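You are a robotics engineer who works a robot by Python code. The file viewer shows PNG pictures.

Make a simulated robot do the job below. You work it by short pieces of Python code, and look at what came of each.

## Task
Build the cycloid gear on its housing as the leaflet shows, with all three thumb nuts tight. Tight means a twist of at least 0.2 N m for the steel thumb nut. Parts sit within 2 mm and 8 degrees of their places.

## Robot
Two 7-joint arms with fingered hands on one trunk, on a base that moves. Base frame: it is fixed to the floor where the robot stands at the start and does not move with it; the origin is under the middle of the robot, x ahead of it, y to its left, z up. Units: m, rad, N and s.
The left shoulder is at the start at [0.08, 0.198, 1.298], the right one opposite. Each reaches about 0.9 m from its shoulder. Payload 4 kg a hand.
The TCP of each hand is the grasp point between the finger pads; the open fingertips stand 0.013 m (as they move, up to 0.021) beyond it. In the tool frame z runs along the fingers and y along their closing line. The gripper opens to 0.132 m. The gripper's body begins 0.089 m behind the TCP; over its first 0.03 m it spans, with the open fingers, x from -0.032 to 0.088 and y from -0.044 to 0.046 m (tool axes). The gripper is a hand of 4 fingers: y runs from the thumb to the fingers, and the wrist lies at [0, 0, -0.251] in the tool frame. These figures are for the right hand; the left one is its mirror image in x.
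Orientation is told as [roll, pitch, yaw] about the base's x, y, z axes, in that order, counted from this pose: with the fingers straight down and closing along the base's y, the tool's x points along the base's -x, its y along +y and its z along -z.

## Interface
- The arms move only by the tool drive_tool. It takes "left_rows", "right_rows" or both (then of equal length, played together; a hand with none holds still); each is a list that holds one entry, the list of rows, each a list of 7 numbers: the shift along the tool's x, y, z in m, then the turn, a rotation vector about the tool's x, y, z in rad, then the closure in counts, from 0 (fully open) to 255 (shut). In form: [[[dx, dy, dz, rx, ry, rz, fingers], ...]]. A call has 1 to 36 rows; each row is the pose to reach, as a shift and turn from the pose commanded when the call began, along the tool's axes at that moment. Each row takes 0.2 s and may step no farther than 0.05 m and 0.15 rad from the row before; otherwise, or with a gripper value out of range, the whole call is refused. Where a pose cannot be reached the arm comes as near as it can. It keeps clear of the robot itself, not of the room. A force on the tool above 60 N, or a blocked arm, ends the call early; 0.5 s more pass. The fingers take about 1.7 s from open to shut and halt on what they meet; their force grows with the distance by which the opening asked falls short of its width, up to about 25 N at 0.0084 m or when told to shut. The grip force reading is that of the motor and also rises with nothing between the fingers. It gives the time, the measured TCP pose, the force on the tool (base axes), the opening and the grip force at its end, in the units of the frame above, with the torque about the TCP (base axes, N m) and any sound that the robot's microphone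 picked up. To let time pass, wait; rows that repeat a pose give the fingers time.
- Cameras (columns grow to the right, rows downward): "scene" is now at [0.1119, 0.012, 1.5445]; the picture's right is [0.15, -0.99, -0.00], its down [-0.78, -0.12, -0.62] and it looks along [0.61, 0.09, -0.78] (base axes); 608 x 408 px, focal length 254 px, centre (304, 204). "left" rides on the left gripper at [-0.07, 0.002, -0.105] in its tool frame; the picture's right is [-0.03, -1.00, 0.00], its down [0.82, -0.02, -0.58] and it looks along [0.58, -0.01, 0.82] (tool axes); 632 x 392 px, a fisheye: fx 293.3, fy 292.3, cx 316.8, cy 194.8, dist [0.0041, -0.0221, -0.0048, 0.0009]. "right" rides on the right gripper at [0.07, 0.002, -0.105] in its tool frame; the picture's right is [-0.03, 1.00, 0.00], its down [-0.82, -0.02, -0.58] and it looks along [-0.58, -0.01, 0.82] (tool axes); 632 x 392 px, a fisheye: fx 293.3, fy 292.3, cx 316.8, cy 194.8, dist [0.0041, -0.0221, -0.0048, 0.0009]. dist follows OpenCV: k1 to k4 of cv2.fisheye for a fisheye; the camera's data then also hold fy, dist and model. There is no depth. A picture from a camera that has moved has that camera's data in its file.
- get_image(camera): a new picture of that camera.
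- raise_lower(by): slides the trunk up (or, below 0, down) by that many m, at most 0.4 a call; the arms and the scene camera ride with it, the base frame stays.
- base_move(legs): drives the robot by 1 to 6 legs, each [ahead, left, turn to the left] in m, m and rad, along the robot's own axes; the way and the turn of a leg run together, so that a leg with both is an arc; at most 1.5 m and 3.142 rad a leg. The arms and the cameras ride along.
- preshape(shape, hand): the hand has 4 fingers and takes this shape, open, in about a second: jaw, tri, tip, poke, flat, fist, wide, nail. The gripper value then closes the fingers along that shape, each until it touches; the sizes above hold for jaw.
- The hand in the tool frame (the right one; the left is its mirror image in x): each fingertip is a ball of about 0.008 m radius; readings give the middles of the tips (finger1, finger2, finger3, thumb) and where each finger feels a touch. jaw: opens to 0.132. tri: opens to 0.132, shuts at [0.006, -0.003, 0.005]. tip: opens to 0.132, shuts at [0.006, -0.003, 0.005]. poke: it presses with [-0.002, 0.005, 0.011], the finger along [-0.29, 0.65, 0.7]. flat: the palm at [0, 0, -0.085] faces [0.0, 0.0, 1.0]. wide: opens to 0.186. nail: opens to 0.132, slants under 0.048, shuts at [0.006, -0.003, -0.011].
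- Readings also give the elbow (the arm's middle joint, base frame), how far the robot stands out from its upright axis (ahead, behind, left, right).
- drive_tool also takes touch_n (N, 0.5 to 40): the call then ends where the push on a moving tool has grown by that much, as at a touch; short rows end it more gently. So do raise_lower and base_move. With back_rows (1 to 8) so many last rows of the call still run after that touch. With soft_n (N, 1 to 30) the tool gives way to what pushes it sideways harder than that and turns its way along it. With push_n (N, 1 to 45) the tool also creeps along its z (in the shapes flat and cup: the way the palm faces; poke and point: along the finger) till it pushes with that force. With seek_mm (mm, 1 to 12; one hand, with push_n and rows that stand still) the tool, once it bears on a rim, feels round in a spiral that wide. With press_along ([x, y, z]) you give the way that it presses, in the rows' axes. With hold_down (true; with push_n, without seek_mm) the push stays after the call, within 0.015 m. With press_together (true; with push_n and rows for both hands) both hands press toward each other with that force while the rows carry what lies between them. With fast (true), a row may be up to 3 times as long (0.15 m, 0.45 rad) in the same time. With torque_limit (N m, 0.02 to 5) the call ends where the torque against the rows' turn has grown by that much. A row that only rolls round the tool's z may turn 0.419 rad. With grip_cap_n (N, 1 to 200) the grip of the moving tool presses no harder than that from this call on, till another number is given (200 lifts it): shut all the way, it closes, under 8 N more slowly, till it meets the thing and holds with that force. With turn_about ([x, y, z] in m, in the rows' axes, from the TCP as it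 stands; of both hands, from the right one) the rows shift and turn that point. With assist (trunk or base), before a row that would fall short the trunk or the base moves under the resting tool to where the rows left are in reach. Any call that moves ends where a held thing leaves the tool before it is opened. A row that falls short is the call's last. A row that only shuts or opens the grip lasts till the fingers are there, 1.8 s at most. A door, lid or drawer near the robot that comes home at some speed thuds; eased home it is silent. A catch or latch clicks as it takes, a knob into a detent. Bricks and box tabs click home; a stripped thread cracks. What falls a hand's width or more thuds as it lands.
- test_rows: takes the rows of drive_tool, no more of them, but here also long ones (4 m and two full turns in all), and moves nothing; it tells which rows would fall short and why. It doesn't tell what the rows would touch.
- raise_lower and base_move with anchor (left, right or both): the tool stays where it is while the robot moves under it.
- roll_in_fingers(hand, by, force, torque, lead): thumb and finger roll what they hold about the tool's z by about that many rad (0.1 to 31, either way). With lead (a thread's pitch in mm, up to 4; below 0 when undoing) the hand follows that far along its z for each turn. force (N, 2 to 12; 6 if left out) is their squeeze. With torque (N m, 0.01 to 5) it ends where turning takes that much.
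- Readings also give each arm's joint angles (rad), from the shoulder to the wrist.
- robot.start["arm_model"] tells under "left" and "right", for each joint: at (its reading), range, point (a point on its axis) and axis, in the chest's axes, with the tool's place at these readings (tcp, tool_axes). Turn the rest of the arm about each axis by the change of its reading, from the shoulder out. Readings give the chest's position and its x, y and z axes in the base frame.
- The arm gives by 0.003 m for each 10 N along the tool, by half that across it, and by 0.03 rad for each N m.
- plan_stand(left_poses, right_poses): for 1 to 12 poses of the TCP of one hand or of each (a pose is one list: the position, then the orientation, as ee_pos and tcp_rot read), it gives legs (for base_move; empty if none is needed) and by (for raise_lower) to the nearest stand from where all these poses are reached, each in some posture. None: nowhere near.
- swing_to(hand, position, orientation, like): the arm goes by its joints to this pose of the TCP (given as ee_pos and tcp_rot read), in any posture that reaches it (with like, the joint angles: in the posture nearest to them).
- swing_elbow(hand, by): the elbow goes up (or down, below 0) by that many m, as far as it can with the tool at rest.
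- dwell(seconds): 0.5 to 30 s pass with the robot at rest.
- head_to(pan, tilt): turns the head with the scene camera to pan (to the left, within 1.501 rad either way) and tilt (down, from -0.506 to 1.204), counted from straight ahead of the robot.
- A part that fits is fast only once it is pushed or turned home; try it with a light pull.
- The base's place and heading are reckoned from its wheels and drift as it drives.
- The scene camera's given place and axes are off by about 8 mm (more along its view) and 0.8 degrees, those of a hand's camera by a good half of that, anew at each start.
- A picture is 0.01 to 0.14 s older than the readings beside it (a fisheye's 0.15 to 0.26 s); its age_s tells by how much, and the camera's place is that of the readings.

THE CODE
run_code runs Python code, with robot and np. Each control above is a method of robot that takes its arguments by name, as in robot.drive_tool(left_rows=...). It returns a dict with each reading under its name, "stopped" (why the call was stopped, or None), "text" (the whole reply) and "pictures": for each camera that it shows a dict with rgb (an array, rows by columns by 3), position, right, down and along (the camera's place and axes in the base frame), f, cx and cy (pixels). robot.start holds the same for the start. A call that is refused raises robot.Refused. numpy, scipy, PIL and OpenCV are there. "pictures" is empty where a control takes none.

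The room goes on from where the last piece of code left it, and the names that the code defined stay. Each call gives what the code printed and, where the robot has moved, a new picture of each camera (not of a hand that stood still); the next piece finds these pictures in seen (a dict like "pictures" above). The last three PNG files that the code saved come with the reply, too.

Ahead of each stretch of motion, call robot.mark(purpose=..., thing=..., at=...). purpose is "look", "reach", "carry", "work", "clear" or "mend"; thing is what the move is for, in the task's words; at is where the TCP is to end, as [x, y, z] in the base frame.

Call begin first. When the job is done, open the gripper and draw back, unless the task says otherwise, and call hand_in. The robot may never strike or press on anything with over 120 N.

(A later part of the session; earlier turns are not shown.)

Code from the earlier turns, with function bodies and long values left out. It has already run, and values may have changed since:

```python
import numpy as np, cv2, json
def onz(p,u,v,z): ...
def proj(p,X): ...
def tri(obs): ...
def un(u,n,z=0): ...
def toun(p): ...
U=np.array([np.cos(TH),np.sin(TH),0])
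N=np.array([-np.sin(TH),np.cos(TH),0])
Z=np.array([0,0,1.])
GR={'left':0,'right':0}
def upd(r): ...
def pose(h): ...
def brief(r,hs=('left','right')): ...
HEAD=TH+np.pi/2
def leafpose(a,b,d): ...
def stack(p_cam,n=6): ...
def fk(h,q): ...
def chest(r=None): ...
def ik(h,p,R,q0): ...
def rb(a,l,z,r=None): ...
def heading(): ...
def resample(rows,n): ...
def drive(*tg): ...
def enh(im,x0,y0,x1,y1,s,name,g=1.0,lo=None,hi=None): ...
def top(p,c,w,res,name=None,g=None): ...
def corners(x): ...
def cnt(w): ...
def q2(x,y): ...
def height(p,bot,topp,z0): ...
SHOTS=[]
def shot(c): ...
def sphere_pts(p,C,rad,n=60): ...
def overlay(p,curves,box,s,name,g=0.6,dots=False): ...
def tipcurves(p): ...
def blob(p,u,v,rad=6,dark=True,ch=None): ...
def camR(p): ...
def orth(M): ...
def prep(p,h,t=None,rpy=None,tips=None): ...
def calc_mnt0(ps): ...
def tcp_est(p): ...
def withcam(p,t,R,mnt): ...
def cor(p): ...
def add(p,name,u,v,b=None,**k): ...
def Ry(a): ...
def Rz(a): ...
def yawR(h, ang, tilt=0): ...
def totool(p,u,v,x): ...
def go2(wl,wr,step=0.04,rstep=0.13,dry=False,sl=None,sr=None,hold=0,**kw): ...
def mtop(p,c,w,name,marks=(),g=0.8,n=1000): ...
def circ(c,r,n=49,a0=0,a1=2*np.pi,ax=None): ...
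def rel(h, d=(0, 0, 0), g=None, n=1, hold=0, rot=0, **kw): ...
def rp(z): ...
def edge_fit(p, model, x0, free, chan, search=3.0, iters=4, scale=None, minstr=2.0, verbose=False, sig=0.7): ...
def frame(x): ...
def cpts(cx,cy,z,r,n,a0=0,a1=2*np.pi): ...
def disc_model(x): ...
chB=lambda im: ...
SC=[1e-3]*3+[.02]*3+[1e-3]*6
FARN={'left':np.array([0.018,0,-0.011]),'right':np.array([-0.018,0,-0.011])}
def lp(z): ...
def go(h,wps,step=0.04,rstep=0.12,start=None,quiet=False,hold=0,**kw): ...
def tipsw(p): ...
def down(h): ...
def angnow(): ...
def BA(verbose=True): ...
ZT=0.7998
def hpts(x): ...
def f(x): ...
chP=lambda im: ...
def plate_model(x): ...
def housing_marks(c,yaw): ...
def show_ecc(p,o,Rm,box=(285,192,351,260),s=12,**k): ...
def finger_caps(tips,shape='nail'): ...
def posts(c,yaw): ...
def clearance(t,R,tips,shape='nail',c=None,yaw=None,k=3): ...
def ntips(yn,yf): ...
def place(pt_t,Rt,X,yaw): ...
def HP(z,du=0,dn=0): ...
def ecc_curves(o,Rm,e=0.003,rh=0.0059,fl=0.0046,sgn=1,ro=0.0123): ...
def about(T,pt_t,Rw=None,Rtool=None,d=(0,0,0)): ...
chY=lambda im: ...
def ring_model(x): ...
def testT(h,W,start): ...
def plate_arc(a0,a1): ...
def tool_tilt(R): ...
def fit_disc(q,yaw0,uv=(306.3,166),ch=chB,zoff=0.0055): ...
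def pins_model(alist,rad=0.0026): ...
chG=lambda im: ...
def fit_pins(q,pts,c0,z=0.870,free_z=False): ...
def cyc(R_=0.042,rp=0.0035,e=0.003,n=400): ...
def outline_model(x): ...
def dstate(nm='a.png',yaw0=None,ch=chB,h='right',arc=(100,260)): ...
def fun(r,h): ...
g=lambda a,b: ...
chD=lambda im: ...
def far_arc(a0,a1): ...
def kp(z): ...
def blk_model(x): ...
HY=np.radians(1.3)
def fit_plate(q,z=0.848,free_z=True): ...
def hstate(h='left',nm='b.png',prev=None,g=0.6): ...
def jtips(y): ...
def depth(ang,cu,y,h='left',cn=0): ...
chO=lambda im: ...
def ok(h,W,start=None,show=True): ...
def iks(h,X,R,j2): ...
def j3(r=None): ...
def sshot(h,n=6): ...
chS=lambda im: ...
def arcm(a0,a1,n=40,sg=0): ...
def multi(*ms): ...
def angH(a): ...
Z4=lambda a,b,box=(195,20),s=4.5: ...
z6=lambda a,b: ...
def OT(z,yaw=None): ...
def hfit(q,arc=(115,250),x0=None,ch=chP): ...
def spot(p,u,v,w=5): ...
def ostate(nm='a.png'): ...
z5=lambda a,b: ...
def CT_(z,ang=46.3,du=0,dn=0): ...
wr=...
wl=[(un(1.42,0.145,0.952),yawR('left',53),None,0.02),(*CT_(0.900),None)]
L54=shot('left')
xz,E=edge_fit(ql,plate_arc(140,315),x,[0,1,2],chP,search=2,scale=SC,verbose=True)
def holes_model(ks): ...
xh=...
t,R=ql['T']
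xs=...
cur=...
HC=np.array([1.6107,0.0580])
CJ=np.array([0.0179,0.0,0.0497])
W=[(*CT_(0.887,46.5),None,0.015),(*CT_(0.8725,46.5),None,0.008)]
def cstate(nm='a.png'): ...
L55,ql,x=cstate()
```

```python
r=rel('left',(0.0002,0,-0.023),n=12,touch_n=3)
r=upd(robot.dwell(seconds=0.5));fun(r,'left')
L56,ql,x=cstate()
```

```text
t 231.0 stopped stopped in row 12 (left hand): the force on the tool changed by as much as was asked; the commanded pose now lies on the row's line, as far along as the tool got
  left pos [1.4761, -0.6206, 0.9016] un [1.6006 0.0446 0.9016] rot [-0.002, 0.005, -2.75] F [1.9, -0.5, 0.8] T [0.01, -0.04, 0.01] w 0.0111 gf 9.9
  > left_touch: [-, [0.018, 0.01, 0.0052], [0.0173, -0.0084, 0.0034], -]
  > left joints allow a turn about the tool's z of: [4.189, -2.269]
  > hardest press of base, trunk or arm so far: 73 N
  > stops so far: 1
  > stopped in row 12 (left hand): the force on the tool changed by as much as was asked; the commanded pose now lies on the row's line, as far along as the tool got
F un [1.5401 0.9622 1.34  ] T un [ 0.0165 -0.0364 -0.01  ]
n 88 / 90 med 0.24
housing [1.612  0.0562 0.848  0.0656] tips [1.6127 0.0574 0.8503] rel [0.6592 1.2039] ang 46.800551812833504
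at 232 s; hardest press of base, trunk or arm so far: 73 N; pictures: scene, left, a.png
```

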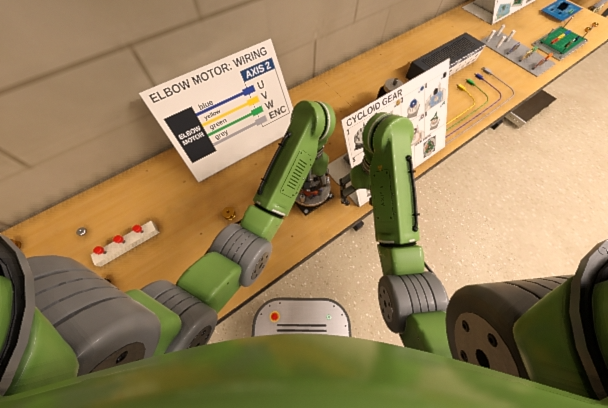

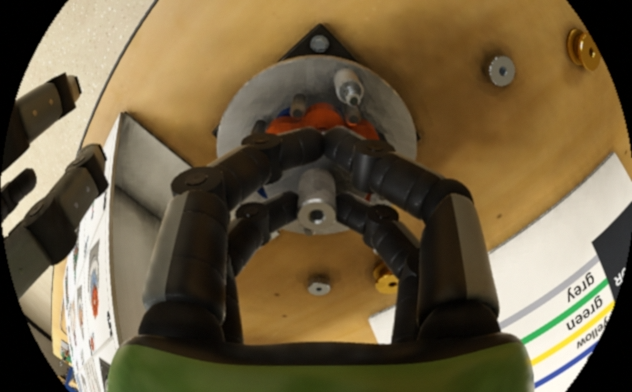

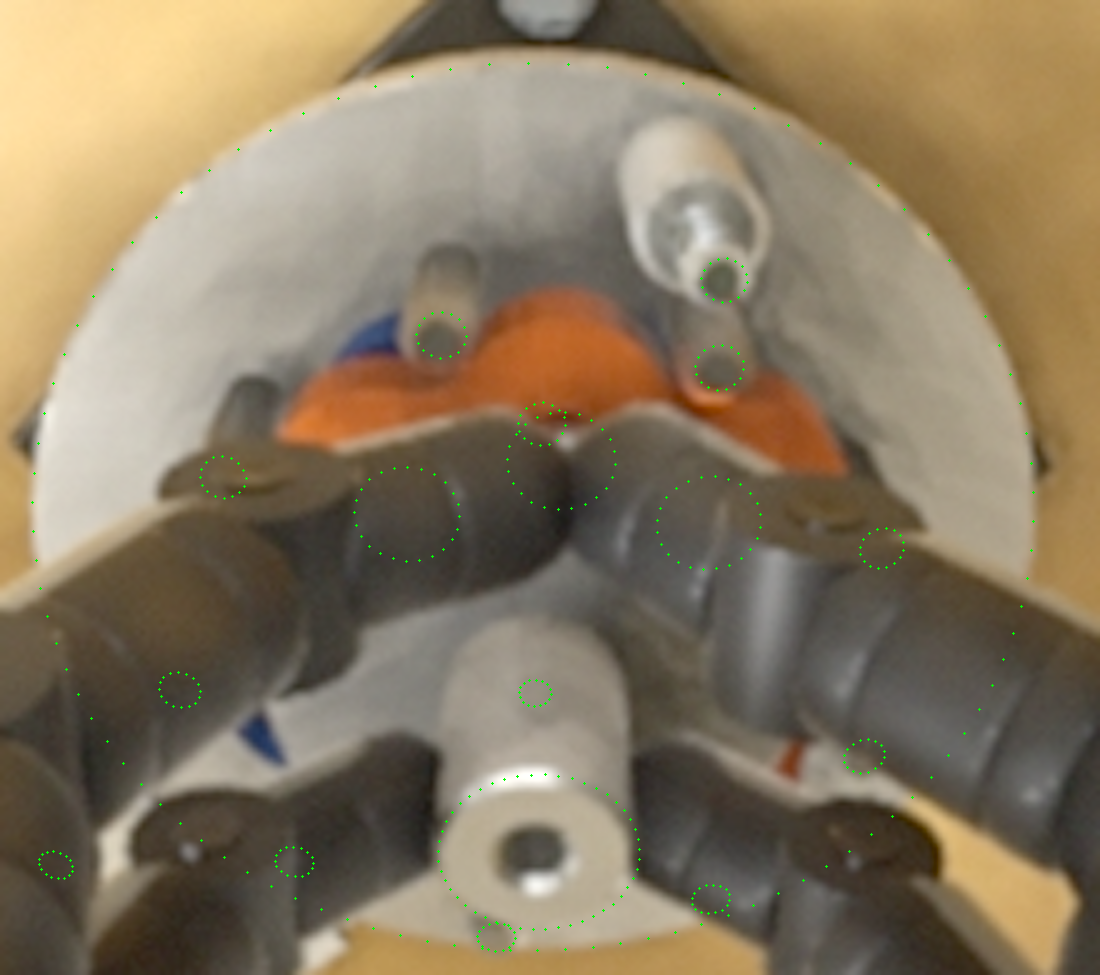

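```python
robot.mark(purpose='clear',thing='output carrier')
r=rel('left',(0,0,0),g=cnt(0.042),n=3,hold=1)
r=rel('left',(0,0,0.022),n=2,hold=2)
L57=shot('left');ql=cor(L57);x=hfit(ql,arc=(150,305),x0=[HC[0],HC[1],0.848,0.0656]);print(x)
cur=[proj(ql,circ(un(x[0],x[1],0.903),0.0099)),proj(ql,circ(un(x[0],x[1],0.8725),0.0311,97))]+[proj(ql,c) for c in housing_marks(x[:2],HY)]
overlay(ql,cur,(210,45,430,240),5,'a.png',dots=True)
print(sorted(set((round(toun([*p['base'][:2],0])[0],2),round(toun([*p['base'][:2],0])[1],2),round(np.degrees(p['base'][2]-HEAD))) for p in SHOTS if 'base' in p)))
```

```text
t 233.8 stopped None
  left pos [1.4757, -0.6209, 0.8995] un [1.6004 0.0442 0.8995] rot [-0.002, 0.003, -2.75] F [0.4, 0.3, 0.6] T [0.0, -0.02, -0.02] w 0.0412 gf 0.1
  > left_mean force: [0.39, 0.04, 0.02]
  > right_mean force: [-0.02, 0.17, 0.11]
  > left joints allow a turn about the tool's z of: [4.189, -2.269]
  > hardest press of base, trunk or arm so far: 73 N
  > stops so far: 1
t 234.6 stopped None
  left pos [1.4742, -0.621, 0.9229] un [1.5991 0.0435 0.9229] rot [-0.002, 0.005, -2.751] F [-0.6, 0.2, 0.1] T [-0.01, 0.02, 0.01] w 0.0417 gf 0.0
  > left_mean force: [0.03, 0.1, 0.57]
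  > right_mean force: [0.08, 0.16, 0.06]
  > left joints allow a turn about the tool's z of: [4.189, -2.269]
  > hardest press of base, trunk or arm so far: 73 N
  > stops so far: 1
n 86 / 90 med 0.271
[1.6115 0.0567 0.848  0.0656]
[(np.float64(0.8), np.float64(-0.26), -25), (np.float64(0.91), np.float64(-0.22), 0), (np.float64(1.3), np.float64(-0.34), -35), (np.float64(1.3), np.float64(-0.34), -34)]
at 235 s; hardest press of base, trunk or arm so far: 73 N; pictures: scene, left, a.png
```

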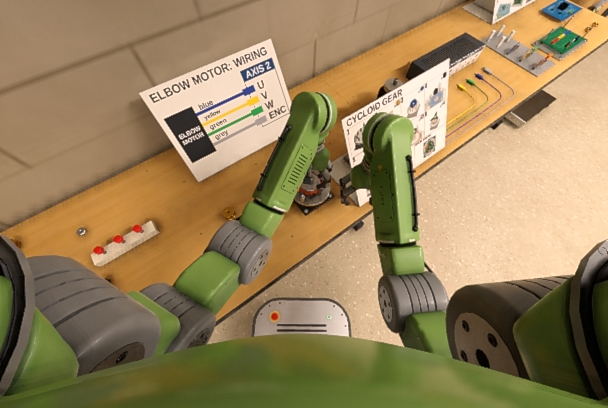

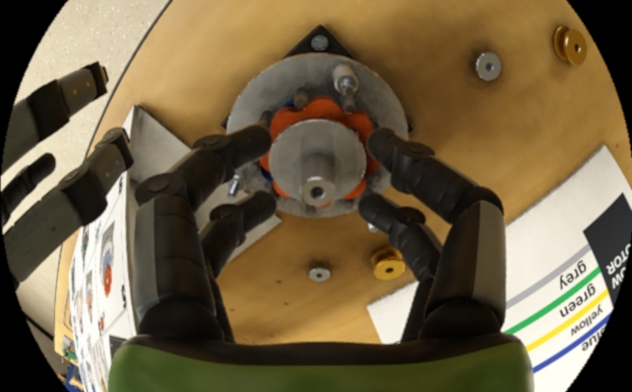

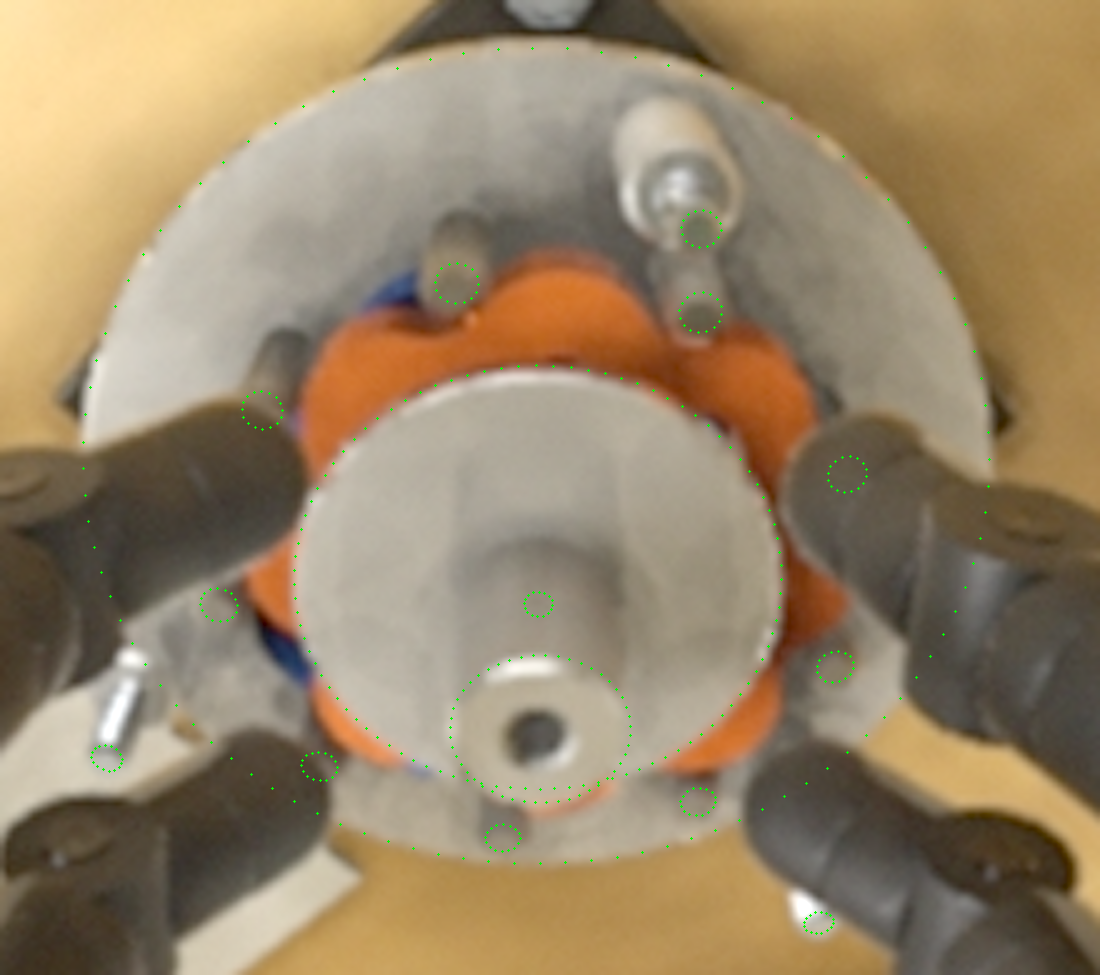

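```python
HC=np.array([1.6120,0.0572])
SB=(0.87,-0.22)
BE=np.array([0.5517,0.2095]);CV=np.array([0.7887,0.3019]);CVY=np.radians(121.3)
tcv=CV+0.045*np.array([np.cos(CVY),np.sin(CVY)])
inB=lambda p:(p[1]-SB[1],SB[0]-p[0])
print(inB(BE),inB(tcv))
tl,Rl_=pose('left');tr,Rr_=pose('right')
wl=[(un(1.56,0.07,0.935),yawR('left',48),None),(rb(0.41,0.32,0.90),yawR('left',angnow()+12),cnt(0.05))]
wr=[(un(1.68,-0.07,0.935),yawR('right',60),None,0.01),(rb(0.51,0.10,0.935),yawR('right',angnow()+31),None)]
go2(wl,wr,dry=True)
```

```text
(np.float64(0.4295), np.float64(0.3183)) (np.float64(0.5603506473559763), np.float64(0.10467836003457798))
10 every row is in reach
left fingertips at the last pose, as now bent (base frame): [[1.245, -0.398, 0.895], [1.271, -0.374, 0.893], [1.232, -0.331, 0.894], [1.205, -0.355, 0.894]]
right fingertips at the last pose, as now bent (base frame): [[1.393, -0.5, 0.931], [1.41, -0.468, 0.931], [1.477, -0.504, 0.931], [1.46, -0.537, 0.931]]
at 235 s; hardest press of base, trunk or arm so far: 73 N; pictures: scene
```

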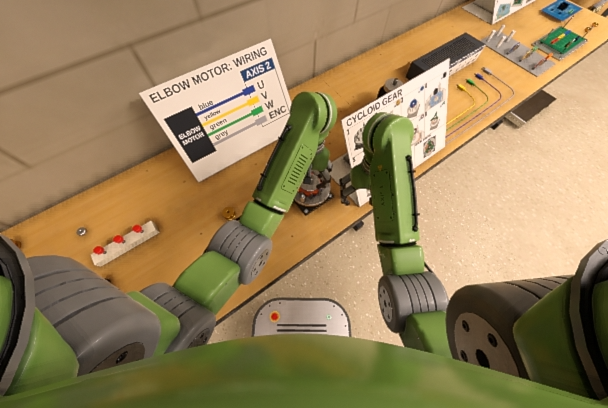

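```python
SB=(0.885,-0.22,np.radians(8));hb_=np.pi/2+SB[2]
inB=lambda p:((p[0]-SB[0])*np.cos(hb_)+(p[1]-SB[1])*np.sin(hb_),-(p[0]-SB[0])*np.sin(hb_)+(p[1]-SB[1])*np.cos(hb_))
a=inB(BE);b=inB(CV+0.015*np.array([np.cos(CVY),np.sin(CVY)]));print(a,b)
wl=[(un(1.56,0.07,0.935),yawR('left',48),None),(rb(a[0]-0.012,a[1],0.885),yawR('left',angnow()+6),None)]
wr=[(un(1.68,-0.07,0.935),yawR('right',60),None,0.01),(rb(1*b[0]-0.03,b[1]-0.06,0.935),yawR('right',angnow()+20),None),(rb(b[0],b[1],0.925),yawR('right',angnow()+23.3),None)]
import io,contextlib
def ok2(wl,wr,**k):
    f=io.StringIO()
    with contextlib.redirect_stdout(f): go2(wl,wr,dry=True,**k)
    s=f.getvalue().split('\n')[0];print(s);return 'every row' in s
if ok2(wl,wr):
    robot.mark(purpose='reach',thing='bearing (left hand) and green cover (right hand)',at=[float(v) for v in un(*BE,0.885)])
    r=go2(wl,wr);j3()
    r=drive(SB);j3()
    for h in ('left','right'):
        r=upd(robot.preshape(shape='nail',hand=h));GR[h]=0
    brief(r)
    L58=shot('left');R58=shot('right')
```

```text
(np.float64(0.47170653007449426), np.float64(0.2702815004492174)) (np.float64(0.5439999704188262), np.float64(0.028661556167199606))
9 every row is in reach
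t 237.6 stopped None
  left pos [1.3081, -0.3804, 0.884] un [1.3484 0.194  0.884 ] rot [0.0, -0.002, -2.504] F [0.2, 0.4, -0.3] T [0.01, -0.01, -0.01] w 0.0417 gf 0.1
  right pos [1.5001, -0.5436, 0.9237] un [1.5907 0.1247 0.9237] rot [0.001, 0.0, 0.94] F [-0.5, -0.1, -0.2] T [0.0, -0.03, 0.0] w 0.0602 gf 0.1
  > left joints allow a turn about the tool's z of: [3.665, -2.793]
  > right joints allow a turn about the tool's z of: [2.443, -3.84]
  > hardest press of base, trunk or arm so far: 73 N
  > stops so far: 1
  left [0.195, -0.227, 0.892, 1.312, 2.077, 2.601, 0.417] j3 at [ 0.042  0.19  -0.164]
  right [-0.463, 0.325, 0.75, 0.82, 2.21, 2.428, 0.695] j3 at [ 0.127 -0.174 -0.159]
base [ 0.8836 -0.2156  0.    ] 0.10306401069171978
t 240.7 stopped None
  left pos [0.6021, -0.0367, 0.884] un [0.5635 0.2153 0.884 ] rot [-0.002, 0.0, -1.78] F [-0.2, 0.7, -0.3] T [0.0, 0.01, -0.01] w 0.0417 gf 0.0
  right pos [0.8546, -0.0332, 0.9243] un [0.792  0.3228 0.9243] rot [0.002, 0.0, 1.665] F [-0.2, -0.2, -0.1] T [-0.01, 0.02, 0.02] w 0.0602 gf 0.0
  > hardest press of base, trunk or arm so far: 73 N
  > stops so far: 1
  left [0.192, -0.227, 0.894, 1.311, 2.075, 2.602, 0.417] j3 at [ 0.042  0.19  -0.164]
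  right [-0.463, 0.323, 0.752, 0.82, 2.21, 2.429, 0.693] j3 at [ 0.127 -0.174 -0.159]
t 242.6 stopped None
  left pos [0.5999, -0.0371, 0.8832] un [0.5616 0.214  0.8832] rot [0.0, 0.0, -1.78] F [-0.4, 0.2, 0.1] T [0.02, 0.0, -0.04] w 0.1319 gf 0.1
  right pos [0.8525, -0.0308, 0.9261] un [0.7891 0.3241 0.9261] rot [0.0, 0.0, 1.665] F [0.0, -0.3, 0.0] T [-0.04, -0.02, -0.02] w 0.1243 gf 0.0
  > hardest press of base, trunk or arm so far: 73 N
  > stops so far: 1
at 243 s; hardest press of base, trunk or arm so far: 73 N; pictures: scene, right, left
```

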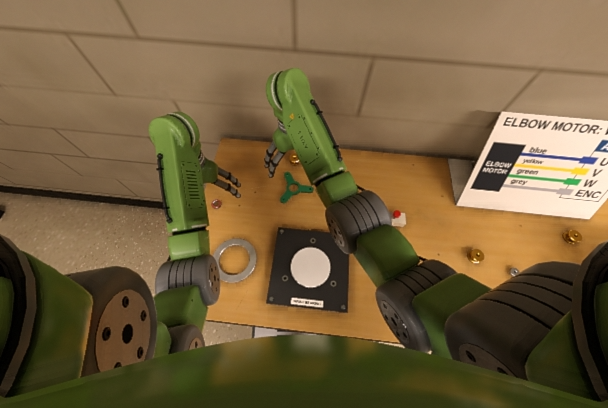

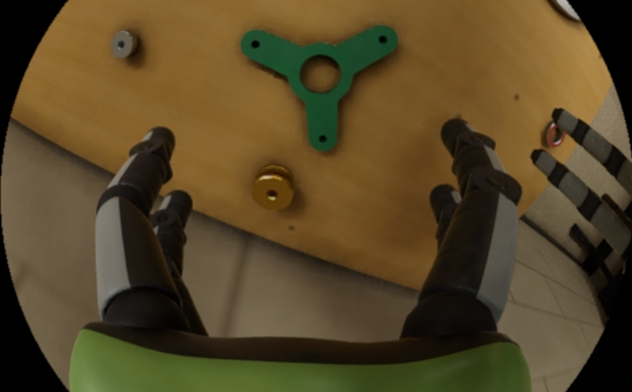

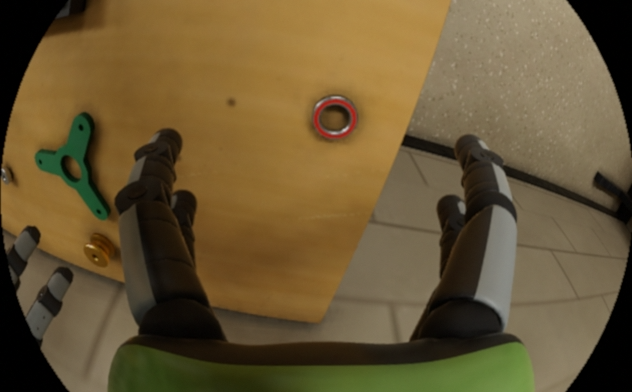

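```python
ql=cor(L58);q=cor(R58)
chR=lambda im:im[...,0]-1.5*im[...,1]
chGr=lambda im:im[...,1]-im[...,0]
c=toun(onz(ql,335.3,119,ZT+0.007));print(c)
for r0 in (0.0115,0.014):
    xb,E=edge_fit(ql,ring_model,[c[0],c[1],ZT+0.007,r0],[0,1,3],chR,search=2,scale=[1e-3]*4,verbose=True);print(xb)
overlay(ql,[proj(ql,circ(un(*xb[:3]),rr)) for rr in (0.010,0.016)]+[proj(ql,circ(un(xb[0],xb[1],ZT),0.016))],(300,85,370,150),13,'a.png',dots=True)
def cover_model(x):
    # x: pos, tilt, yaw, hole circle, hole r, bore r, end r
    o,Rm=frame(x);A=[cpts(x[6]*np.cos(k*2*np.pi/3),x[6]*np.sin(k*2*np.pi/3),0,x[7],16) for k in range(3)]+[cpts(0,0,0,x[8],40)]+[cpts(x[6]*np.cos(k*2*np.pi/3),x[6]*np.sin(k*2*np.pi/3),0,x[9],20,k*2*np.pi/3-1.5,k*2*np.pi/3+1.5) for k in range(3)]
    P=np.vstack([a[0] for a in A]);Q=np.vstack([a[1] for a in A]);return o+P@Rm.T,o+Q@Rm.T,np.zeros(len(P))
SC10=[1e-3]*3+[.02]*3+[1e-3]*4
P=[toun(onz(q,*uv,ZT+0.005)) for uv in [(320.5,74.5),(322.5,139),(255,44.5),(382.5,39.5)]]
print(P[0],[(round(np.linalg.norm(a-P[0]),4),round(np.degrees(np.arctan2(*(a-P[0])[[1,0]])),1)) for a in P[1:]])
xc,E=edge_fit(q,cover_model,[P[0][0],P[0][1],ZT+0.005,0,0,np.arctan2(*(P[1]-P[0])[[1,0]]),0.0554,0.0033,0.016,0.0125],[0,1,5,6,7,8,9],lambda im:im[...,1]-0.7*im[...,0],search=2.5,scale=SC10,verbose=True);print(xc,np.degrees(xc[5]))
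overlay(q,[proj(q,cover_model(xc)[0])],(230,15,410,165),6,'b.png',dots=True)
print('nutA',toun(onz(q,123,44,ZT+0.008)),'knob',toun(onz(q,272,195,ZT+0.03)))
enh(R58['rgb'],103,22,148,67,16,'c.png',0.8)
```

```text
[0.5503 0.2091 0.8068]
n 60 / 60 med 0.012
[0.5508 0.209  0.8068 0.0117]
n 60 / 60 med 0.118
[0.5507 0.2091 0.8068 0.0144]
[0.7913 0.3027 0.8048] [(np.float64(0.0568), np.float64(120.5)), (np.float64(0.0566), np.float64(1.0)), (np.float64(0.0564), np.float64(-118.8))]
n 148 / 148 med 0.123
[0.7918 0.3026 0.8048 0.     0.     2.1079 0.0565 0.0029 0.0161 0.0118] 120.77646771796927
nutA [0.9617 0.3428 0.8078] knob [0.7814 0.4089 0.8298]
at 243 s; hardest press of base, trunk or arm so far: 73 N; pictures: a.png, b.png, c.png
```

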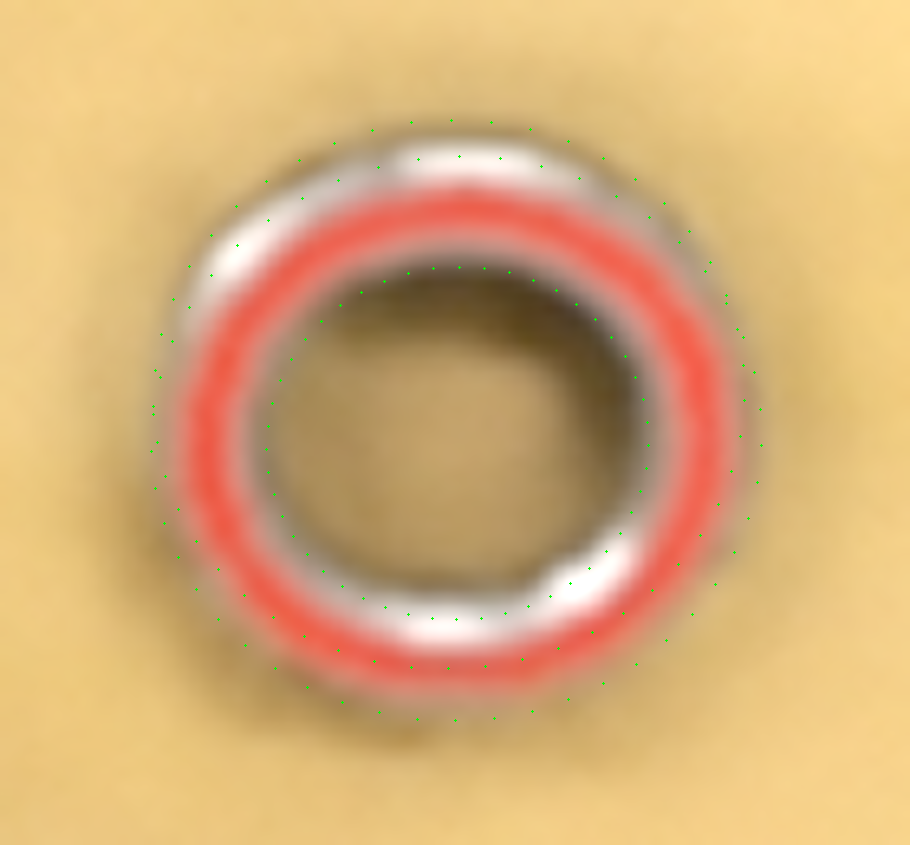

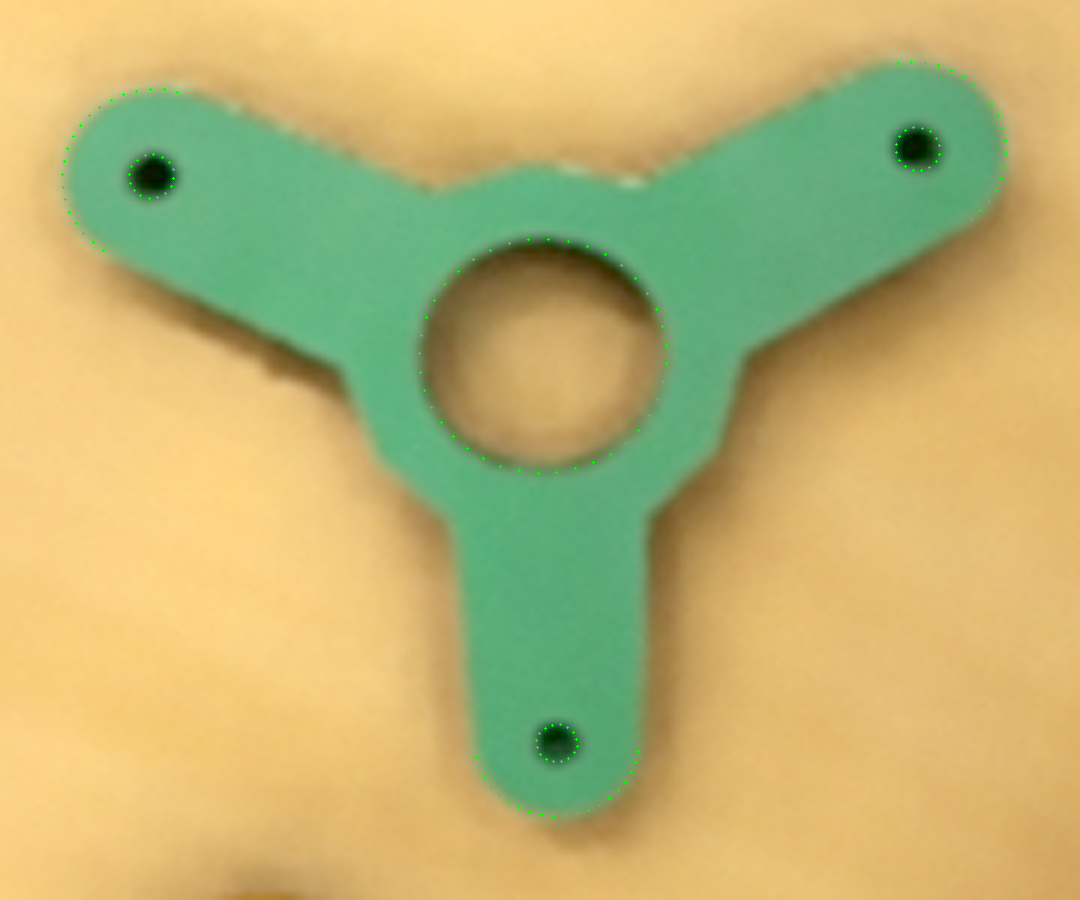

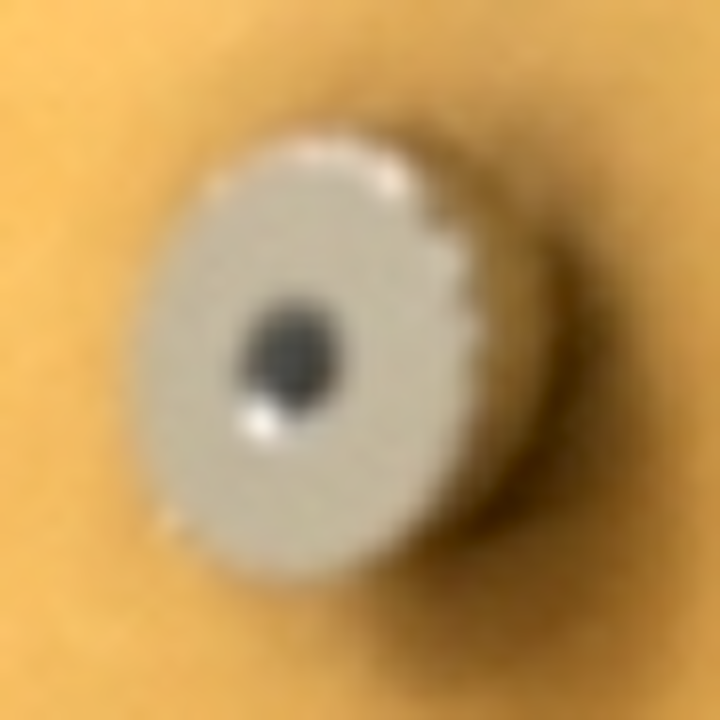

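```python
X,e=tri([(q,272,195),(ql,98.5,256.5)]);print('knob',toun(X),e,FARN)
BE=np.array([0.5507,0.2091]);CV=np.array([0.7916,0.3022]);CVY=np.radians(120.8)
tcv=CV+0.0445*np.array([np.cos(CVY),np.sin(CVY)]);RC=yawR('right',120.8);RB=yawR('left',102)
wl=[(un(*BE,0.85),RB,cnt(0.045),0.012),(un(*BE,0.812),RB,cnt(0.034),0.013)]
wr=[(un(*tcv,0.865),RC,cnt(0.048),0.02),(un(*tcv,0.814),RC,cnt(0.038),0.017)]
ok2(wl+[(un(*BE,0.795),RB,None)],wr+[(un(*tcv,0.795),RC,None)])
```

```text
knob [0.779  0.4189 0.8143] [0.0008533534325979511, 0.0008533534325979171] {'left': array([ 0.018,  0.   , -0.011]), 'right': array([-0.018,  0.   , -0.011])}
8 every row is in reach
at 243 s; hardest press of base, trunk or arm so far: 73 N; pictures: scene
```

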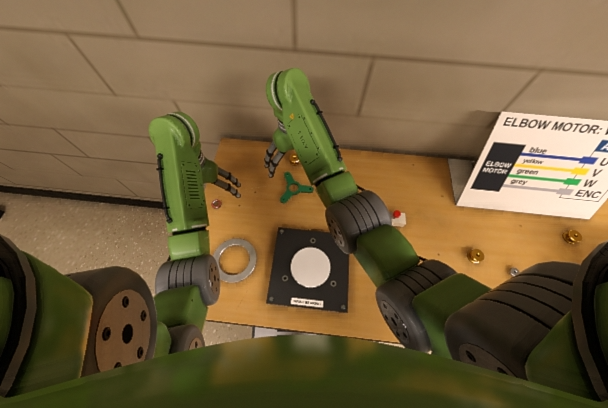

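```python
wl=[(un(*BE,0.845),RB,cnt(0.036),0.008),(un(*BE,0.812),RB,cnt(0.034),0.011)]
wr=[(un(*tcv,0.852),RC,cnt(0.040),0.018),(un(*tcv,0.814),RC,cnt(0.038),0.013)]
r=go2(wl,wr,sl=ql['T'],sr=q['T'],hold=2);j3()
L59=shot('left');R59=shot('right');ql=cor(L59);q=cor(R59);print(L59['tips'],R59['tips'])
def bfit(ql,c,z,free=[0,1,3]):
    xb,E=edge_fit(ql,ring_model,[c[0],c[1],z,0.0144],[0,1],chR,search=5,scale=[1e-3]*4,iters=2)
    return xb
def seal_model(x):
    T=np.array([U,N,Z]);A=[cpts(x[0],x[1],x[2],x[3]+d,48) for d in (-x[4],x[4])]
    return np.vstack([a[0] for a in A])@T,np.vstack([a[1] for a in A])@T,np.r_[np.full(48,SG),np.full(48,-SG)]
enh(L59['rgb'],245,95,395,235,7,'a.png',0.8)
overlay(q,[proj(q,cover_model(xc)[0])],(150,0,480,240),3.5,'b.png',dots=True)
```

```text
t 245.9 stopped None
  left pos [0.5881, -0.0372, 0.8112] un [0.5509 0.2091 0.8112] rot [0.002, -0.001, -1.788] F [0.2, -0.1, 0.8] T [-0.01, 0.02, 0.04] w 0.0359 gf 0.0
  right pos [0.8413, -0.0096, 0.8141] un [0.7701 0.3388 0.8141] rot [0.005, -0.002, 1.684] F [0.4, -0.8, 0.7] T [0.0, 0.0, 0.0] w 0.0383 gf 0.0
  > left_mean force: [0.03, 0.09, -0.09]
  > right_mean force: [-0.12, 0.18, -0.26]
  > left joints allow a turn about the tool's z of: [3.84, -2.443]
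  > right joints allow a turn about the tool's z of: [1.92, -4.014]
  > hardest press of base, trunk or arm so far: 73 N
  > stops so far: 1
  left [0.223, -0.154, 0.628, 1.351, 2.299, 2.304, 0.6] j3 at [ 0.054  0.192 -0.166]
  right [-0.475, 0.539, 0.321, 0.733, 2.517, 1.934, 0.99] j3 at [ 0.156 -0.158 -0.144]
[[-0.0179  0.0249 -0.01  ]
 [ 0.017   0.0257 -0.0112]
 [ 0.0181 -0.0246 -0.0105]
 [-0.0187 -0.0257 -0.0108]] [[ 0.0182  0.027  -0.0109]
 [-0.0174  0.0274 -0.0119]
 [-0.0184 -0.0271 -0.0113]
 [ 0.0189 -0.029  -0.0107]]
at 246 s; hardest press of base, trunk or arm so far: 73 N; pictures: scene, right, left, a.png, b.png
```

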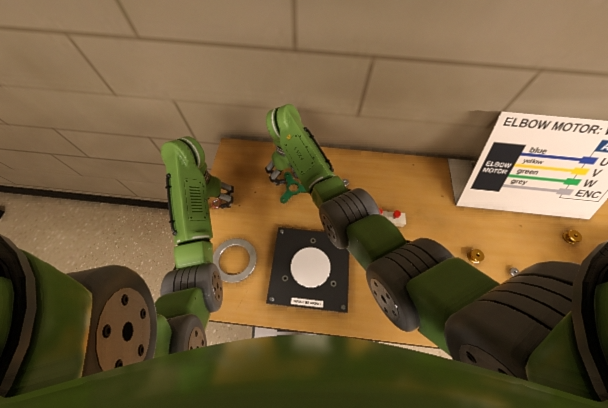

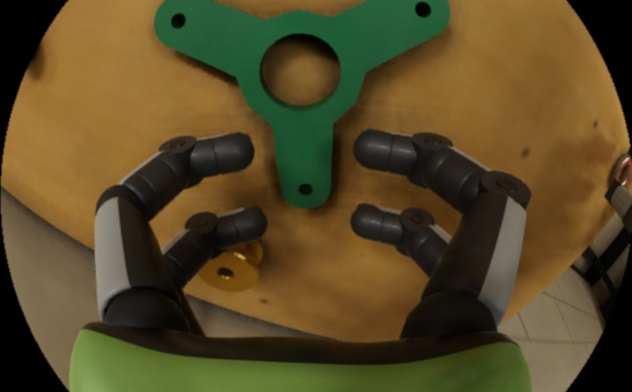

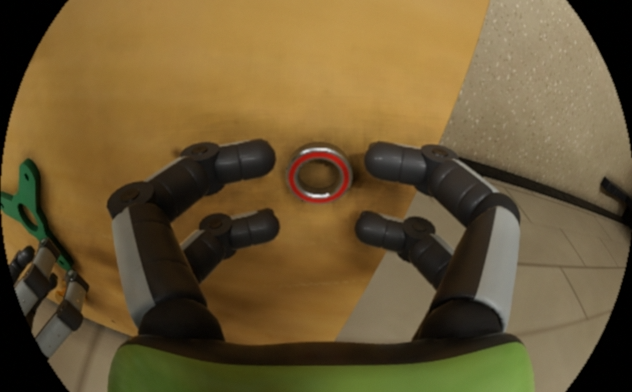

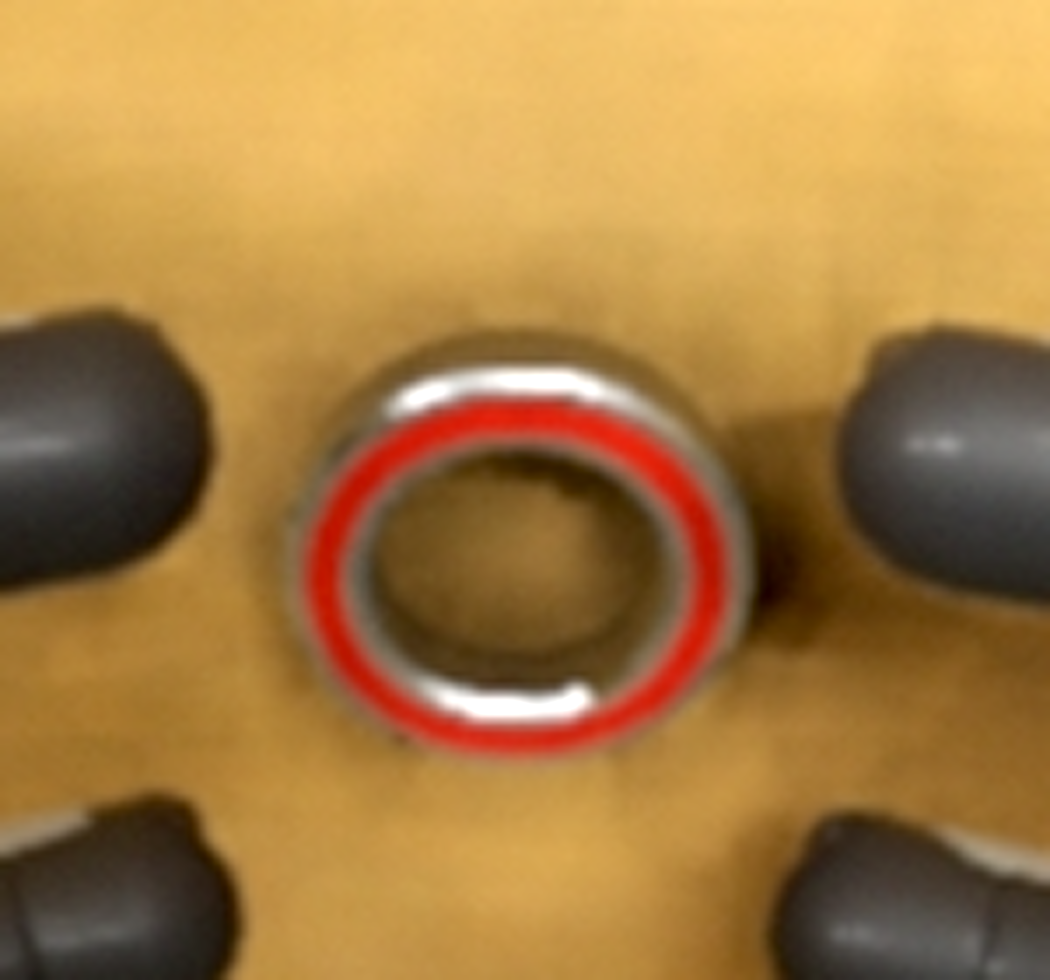

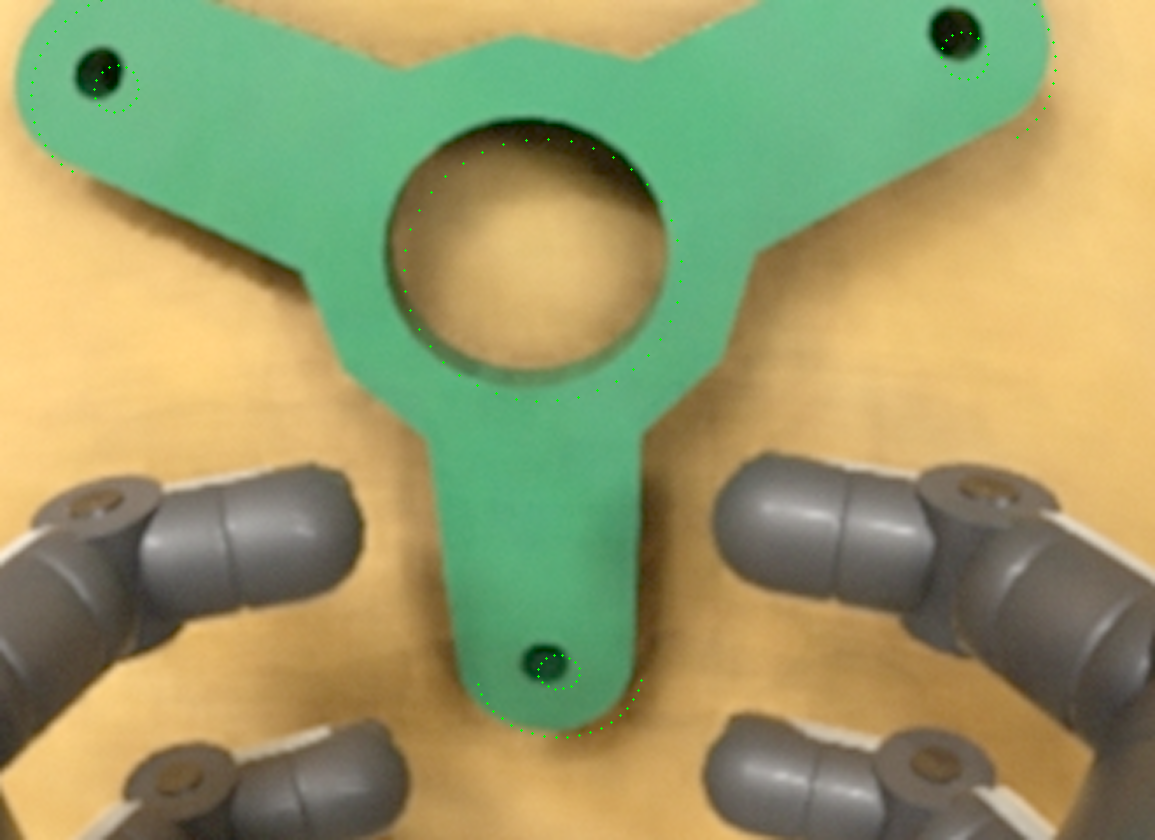

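```python
chV=lambda im:im[...,1]-0.7*im[...,0]
c=toun(onz(q,300.5,71.5,ZT+0.006))
res=[]
for z0 in (0.004,0.008):
    xa,E=edge_fit(q,cover_model,[c[0],c[1],ZT+z0,0,0,CVY,0.056,0.0029,0.016,0.0118],[0,1,5,6,7,8,9],chV,search=4,scale=SC10,verbose=True)
    xb_,E=edge_fit(cor(R58),cover_model,[*xc[:2],ZT+z0,*xc[3:]],[0,1,5,6,7,8,9],chV,search=3,scale=SC10);print(xa.round(5),xb_.round(5))
t,R=q['T']
c=toun(onz(ql,318.5,178,ZT+0.007))
for r0 in (0.0117,0.0144):
    xb,E=edge_fit(ql,ring_model,[c[0],c[1],ZT+0.007,r0],[0,1,3],chR,search=2,scale=[1e-3]*4,verbose=True);print(xb,ql['T'][1].T@(un(*xb[:3])-ql['T'][0]))
```

```text
n 126 / 148 med 0.129
[0.7944 0.3018 0.8038 0.     0.     2.1066 0.0576 0.0033 0.0166 0.0123] [0.7917 0.3028 0.8038 0.     0.     2.1079 0.0568 0.0029 0.0162 0.0118]
n 126 / 148 med 0.132
[0.7947 0.301  0.8078 0.     0.     2.1066 0.0556 0.0032 0.0161 0.0118] [0.7922 0.3021 0.8078 0.     0.     2.108  0.0558 0.0029 0.0159 0.0116]
n 60 / 60 med 0.135
[0.5504 0.2084 0.8068 0.0118] [ 0.0003 -0.0001  0.0042]
n 60 / 60 med 0.122
[0.5504 0.2084 0.8068 0.0142] [ 0.0003 -0.0001  0.0042]
at 246 s; hardest press of base, trunk or arm so far: 73 N; pictures: none, as the robot has not moved
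```

```python
CV=np.array([0.7946,0.3012]);CVY=np.radians(120.7);tcv=CV+0.0445*np.array([np.cos(CVY),np.sin(CVY)])
BE=np.array([0.5504,0.2085])
wl=[(un(*BE,0.8005),ql['T'][1],cnt(0.032),0.006)];wr=[(un(*tcv,0.8005),RC,cnt(0.036),0.007)]
robot.mark(purpose='reach',thing='bearing (left hand) and green cover (right hand)',at=[float(v) for v in un(*BE,0.797)])
r=go2(wl,wr,sl=ql['T'],sr=q['T'])
z=[0.]*6
r=upd(robot.drive_tool(left_rows=[[z+[GR['left']]]*4],right_rows=[[z+[GR['right']]]*4],push_n=3));brief(r)
L60=shot('left');R60=shot('right');ql=cor(L60);q=cor(R60)
xb,E=edge_fit(ql,ring_model,[*BE,ZT+0.007,0.0142],[0,1],chR,search=2.5,scale=[1e-3]*4,verbose=True);print(xb,ql['T'][1].T@(un(*xb[:3])-ql['T'][0]))
xc,E=edge_fit(q,cover_model,[*CV,ZT+0.007,0,0,CVY,0.056,0.0033,0.0162,0.012],[0,1,5],chV,search=5,scale=SC10,verbose=True);print(xc,q['T'][1].T@(un(*xc[:3])-q['T'][0]))
```

```text
t 246.7 stopped None
  left pos [0.588, -0.0359, 0.8021] un [0.5503 0.2102 0.8021] rot [0.001, -0.003, -1.788] F [-1.5, -1.0, 0.5] T [0.01, 0.01, 0.01] w 0.0313 gf 0.0
  right pos [0.8415, -0.0083, 0.8005] un [0.7698 0.3401 0.8005] rot [-0.005, 0.003, 1.686] F [-0.2, 0.9, 0.6] T [0.0, 0.01, -0.01] w 0.0372 gf 0.0
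  > left joints allow a turn about the tool's z of: [3.84, -2.443]
  > right joints allow a turn about the tool's z of: [1.92, -4.014]
  > hardest press of base, trunk or arm so far: 73 N
  > stops so far: 1
t 248.0 stopped None
  left pos [0.588, -0.0362, 0.796] un [0.5504 0.2099 0.796 ] rot [0.001, 0.001, -1.788] F [0.7, -1.9, 2.8] T [-0.03, 0.04, -0.01] w 0.0316 gf 0.0
  right pos [0.8425, -0.0089, 0.7974] un [0.7709 0.3399 0.7974] rot [-0.005, 0.002, 1.686] F [-0.8, 0.8, 2.6] T [-0.01, 0.06, 0.0] w 0.0371 gf 0.0
  > left_mean force: [-0.2, -0.03, 1.01]
  > left_touch: [-, [0.0186, 0.0187, -0.0027], [0.0184, -0.0191, -0.0029], [-0.0175, -0.0233, -0.0034]]
  > right_mean force: [0.01, -0.11, 1.69]
  > right_touch: [[0.0185, 0.0218, -0.003], [-0.0187, 0.0223, -0.0034], [-0.0188, -0.0218, -0.0026], -]
  > left joints allow a turn about the tool's z of: [3.84, -2.443]
  > right joints allow a turn about the tool's z of: [1.92, -4.014]
  > hardest press of base, trunk or arm so far: 73 N
  > stops so far: 1
n 60 / 60 med 0.236
[0.5511 0.2085 0.8068 0.0142] [-0.0013 -0.0003 -0.0105]
n 115 / 148 med 0.264
[0.7935 0.3009 0.8068 0.     0.     2.1093 0.056  0.0033 0.0162 0.012 ] [ 0.0442  0.0006 -0.0093]
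at 248 s; hardest press of base, trunk or arm so far: 73 N; pictures: scene, right, left
```

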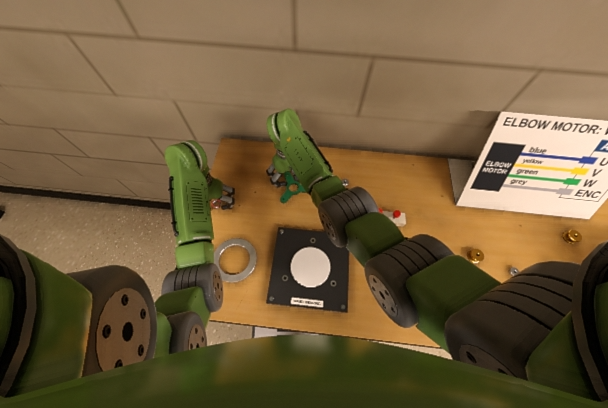

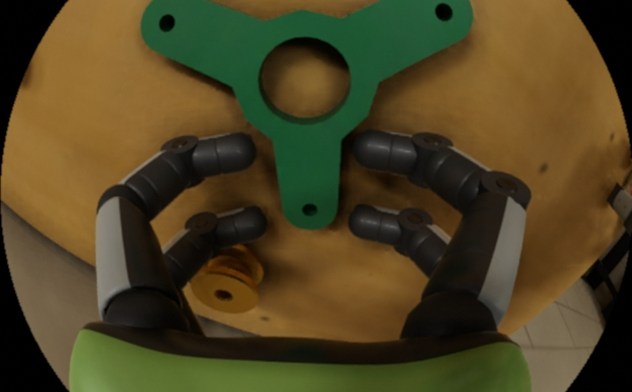

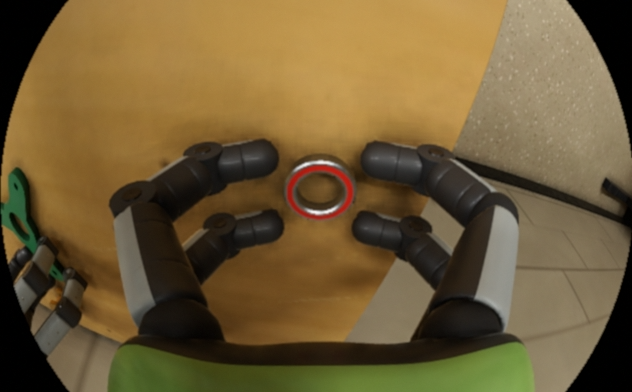

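```python
r=upd(robot.drive_tool(left_rows=[[z+[255.]]*2],right_rows=[[z+[255.]]*2],push_n=3,grip_cap_n=8));GR['left']=GR['right']=255.;brief(r)
print(r['left_fingertips'],r['right_fingertips'])
L61=shot('left');R61=shot('right');enh(L61['rgb'],245,115,395,255,7,'a.png',0.8);enh(R61['rgb'],225,100,395,260,6,'b.png',0.8)
```

```text
t 249.1 stopped None
  left pos [0.5882, -0.0361, 0.7955] un [0.5506 0.2101 0.7955] rot [0.001, -0.001, -1.788] F [0.8, -0.2, 2.9] T [-0.04, -0.03, 0.02] w 0.0124 gf 0.1
  right pos [0.8435, -0.0095, 0.797] un [0.7721 0.3398 0.797 ] rot [-0.005, 0.002, 1.681] F [0.1, 1.0, 2.6] T [0.01, -0.04, -0.05] w 0.0224 gf 0.0
  > left_mean force: [-0.06, -0.02, 2.4]
  > left_touch: [[-0.0155, 0.0085, -0.0062], [0.0136, 0.0072, -0.0102], [0.0151, -0.0087, -0.0083], [-0.0149, -0.013, -0.0066]]
  > right_mean force: [0.14, 0.22, 2.27]
  > right_touch: [[0.0172, 0.0142, -0.0076], [-0.0164, 0.0114, -0.0083], [-0.0179, -0.0129, -0.0061], -]
  > left joints allow a turn about the tool's z of: [3.84, -2.443]
  > right joints allow a turn about the tool's z of: [1.92, -4.014]
  > hardest press of base, trunk or arm so far: 73 N
  > stops so far: 1
[[-0.0176, 0.0135, -0.0113], [0.018, 0.0109, -0.0106], [0.0173, -0.012, -0.011], [-0.0181, -0.0164, -0.011]] [[0.0182, 0.0205, -0.0107], [-0.0174, 0.0165, -0.0107], [-0.0175, -0.0161, -0.0116], [0.0194, -0.0213, -0.0107]]
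at 249 s; hardest press of base, trunk or arm so far: 73 N; pictures: scene, right, left, a.png, b.png
```

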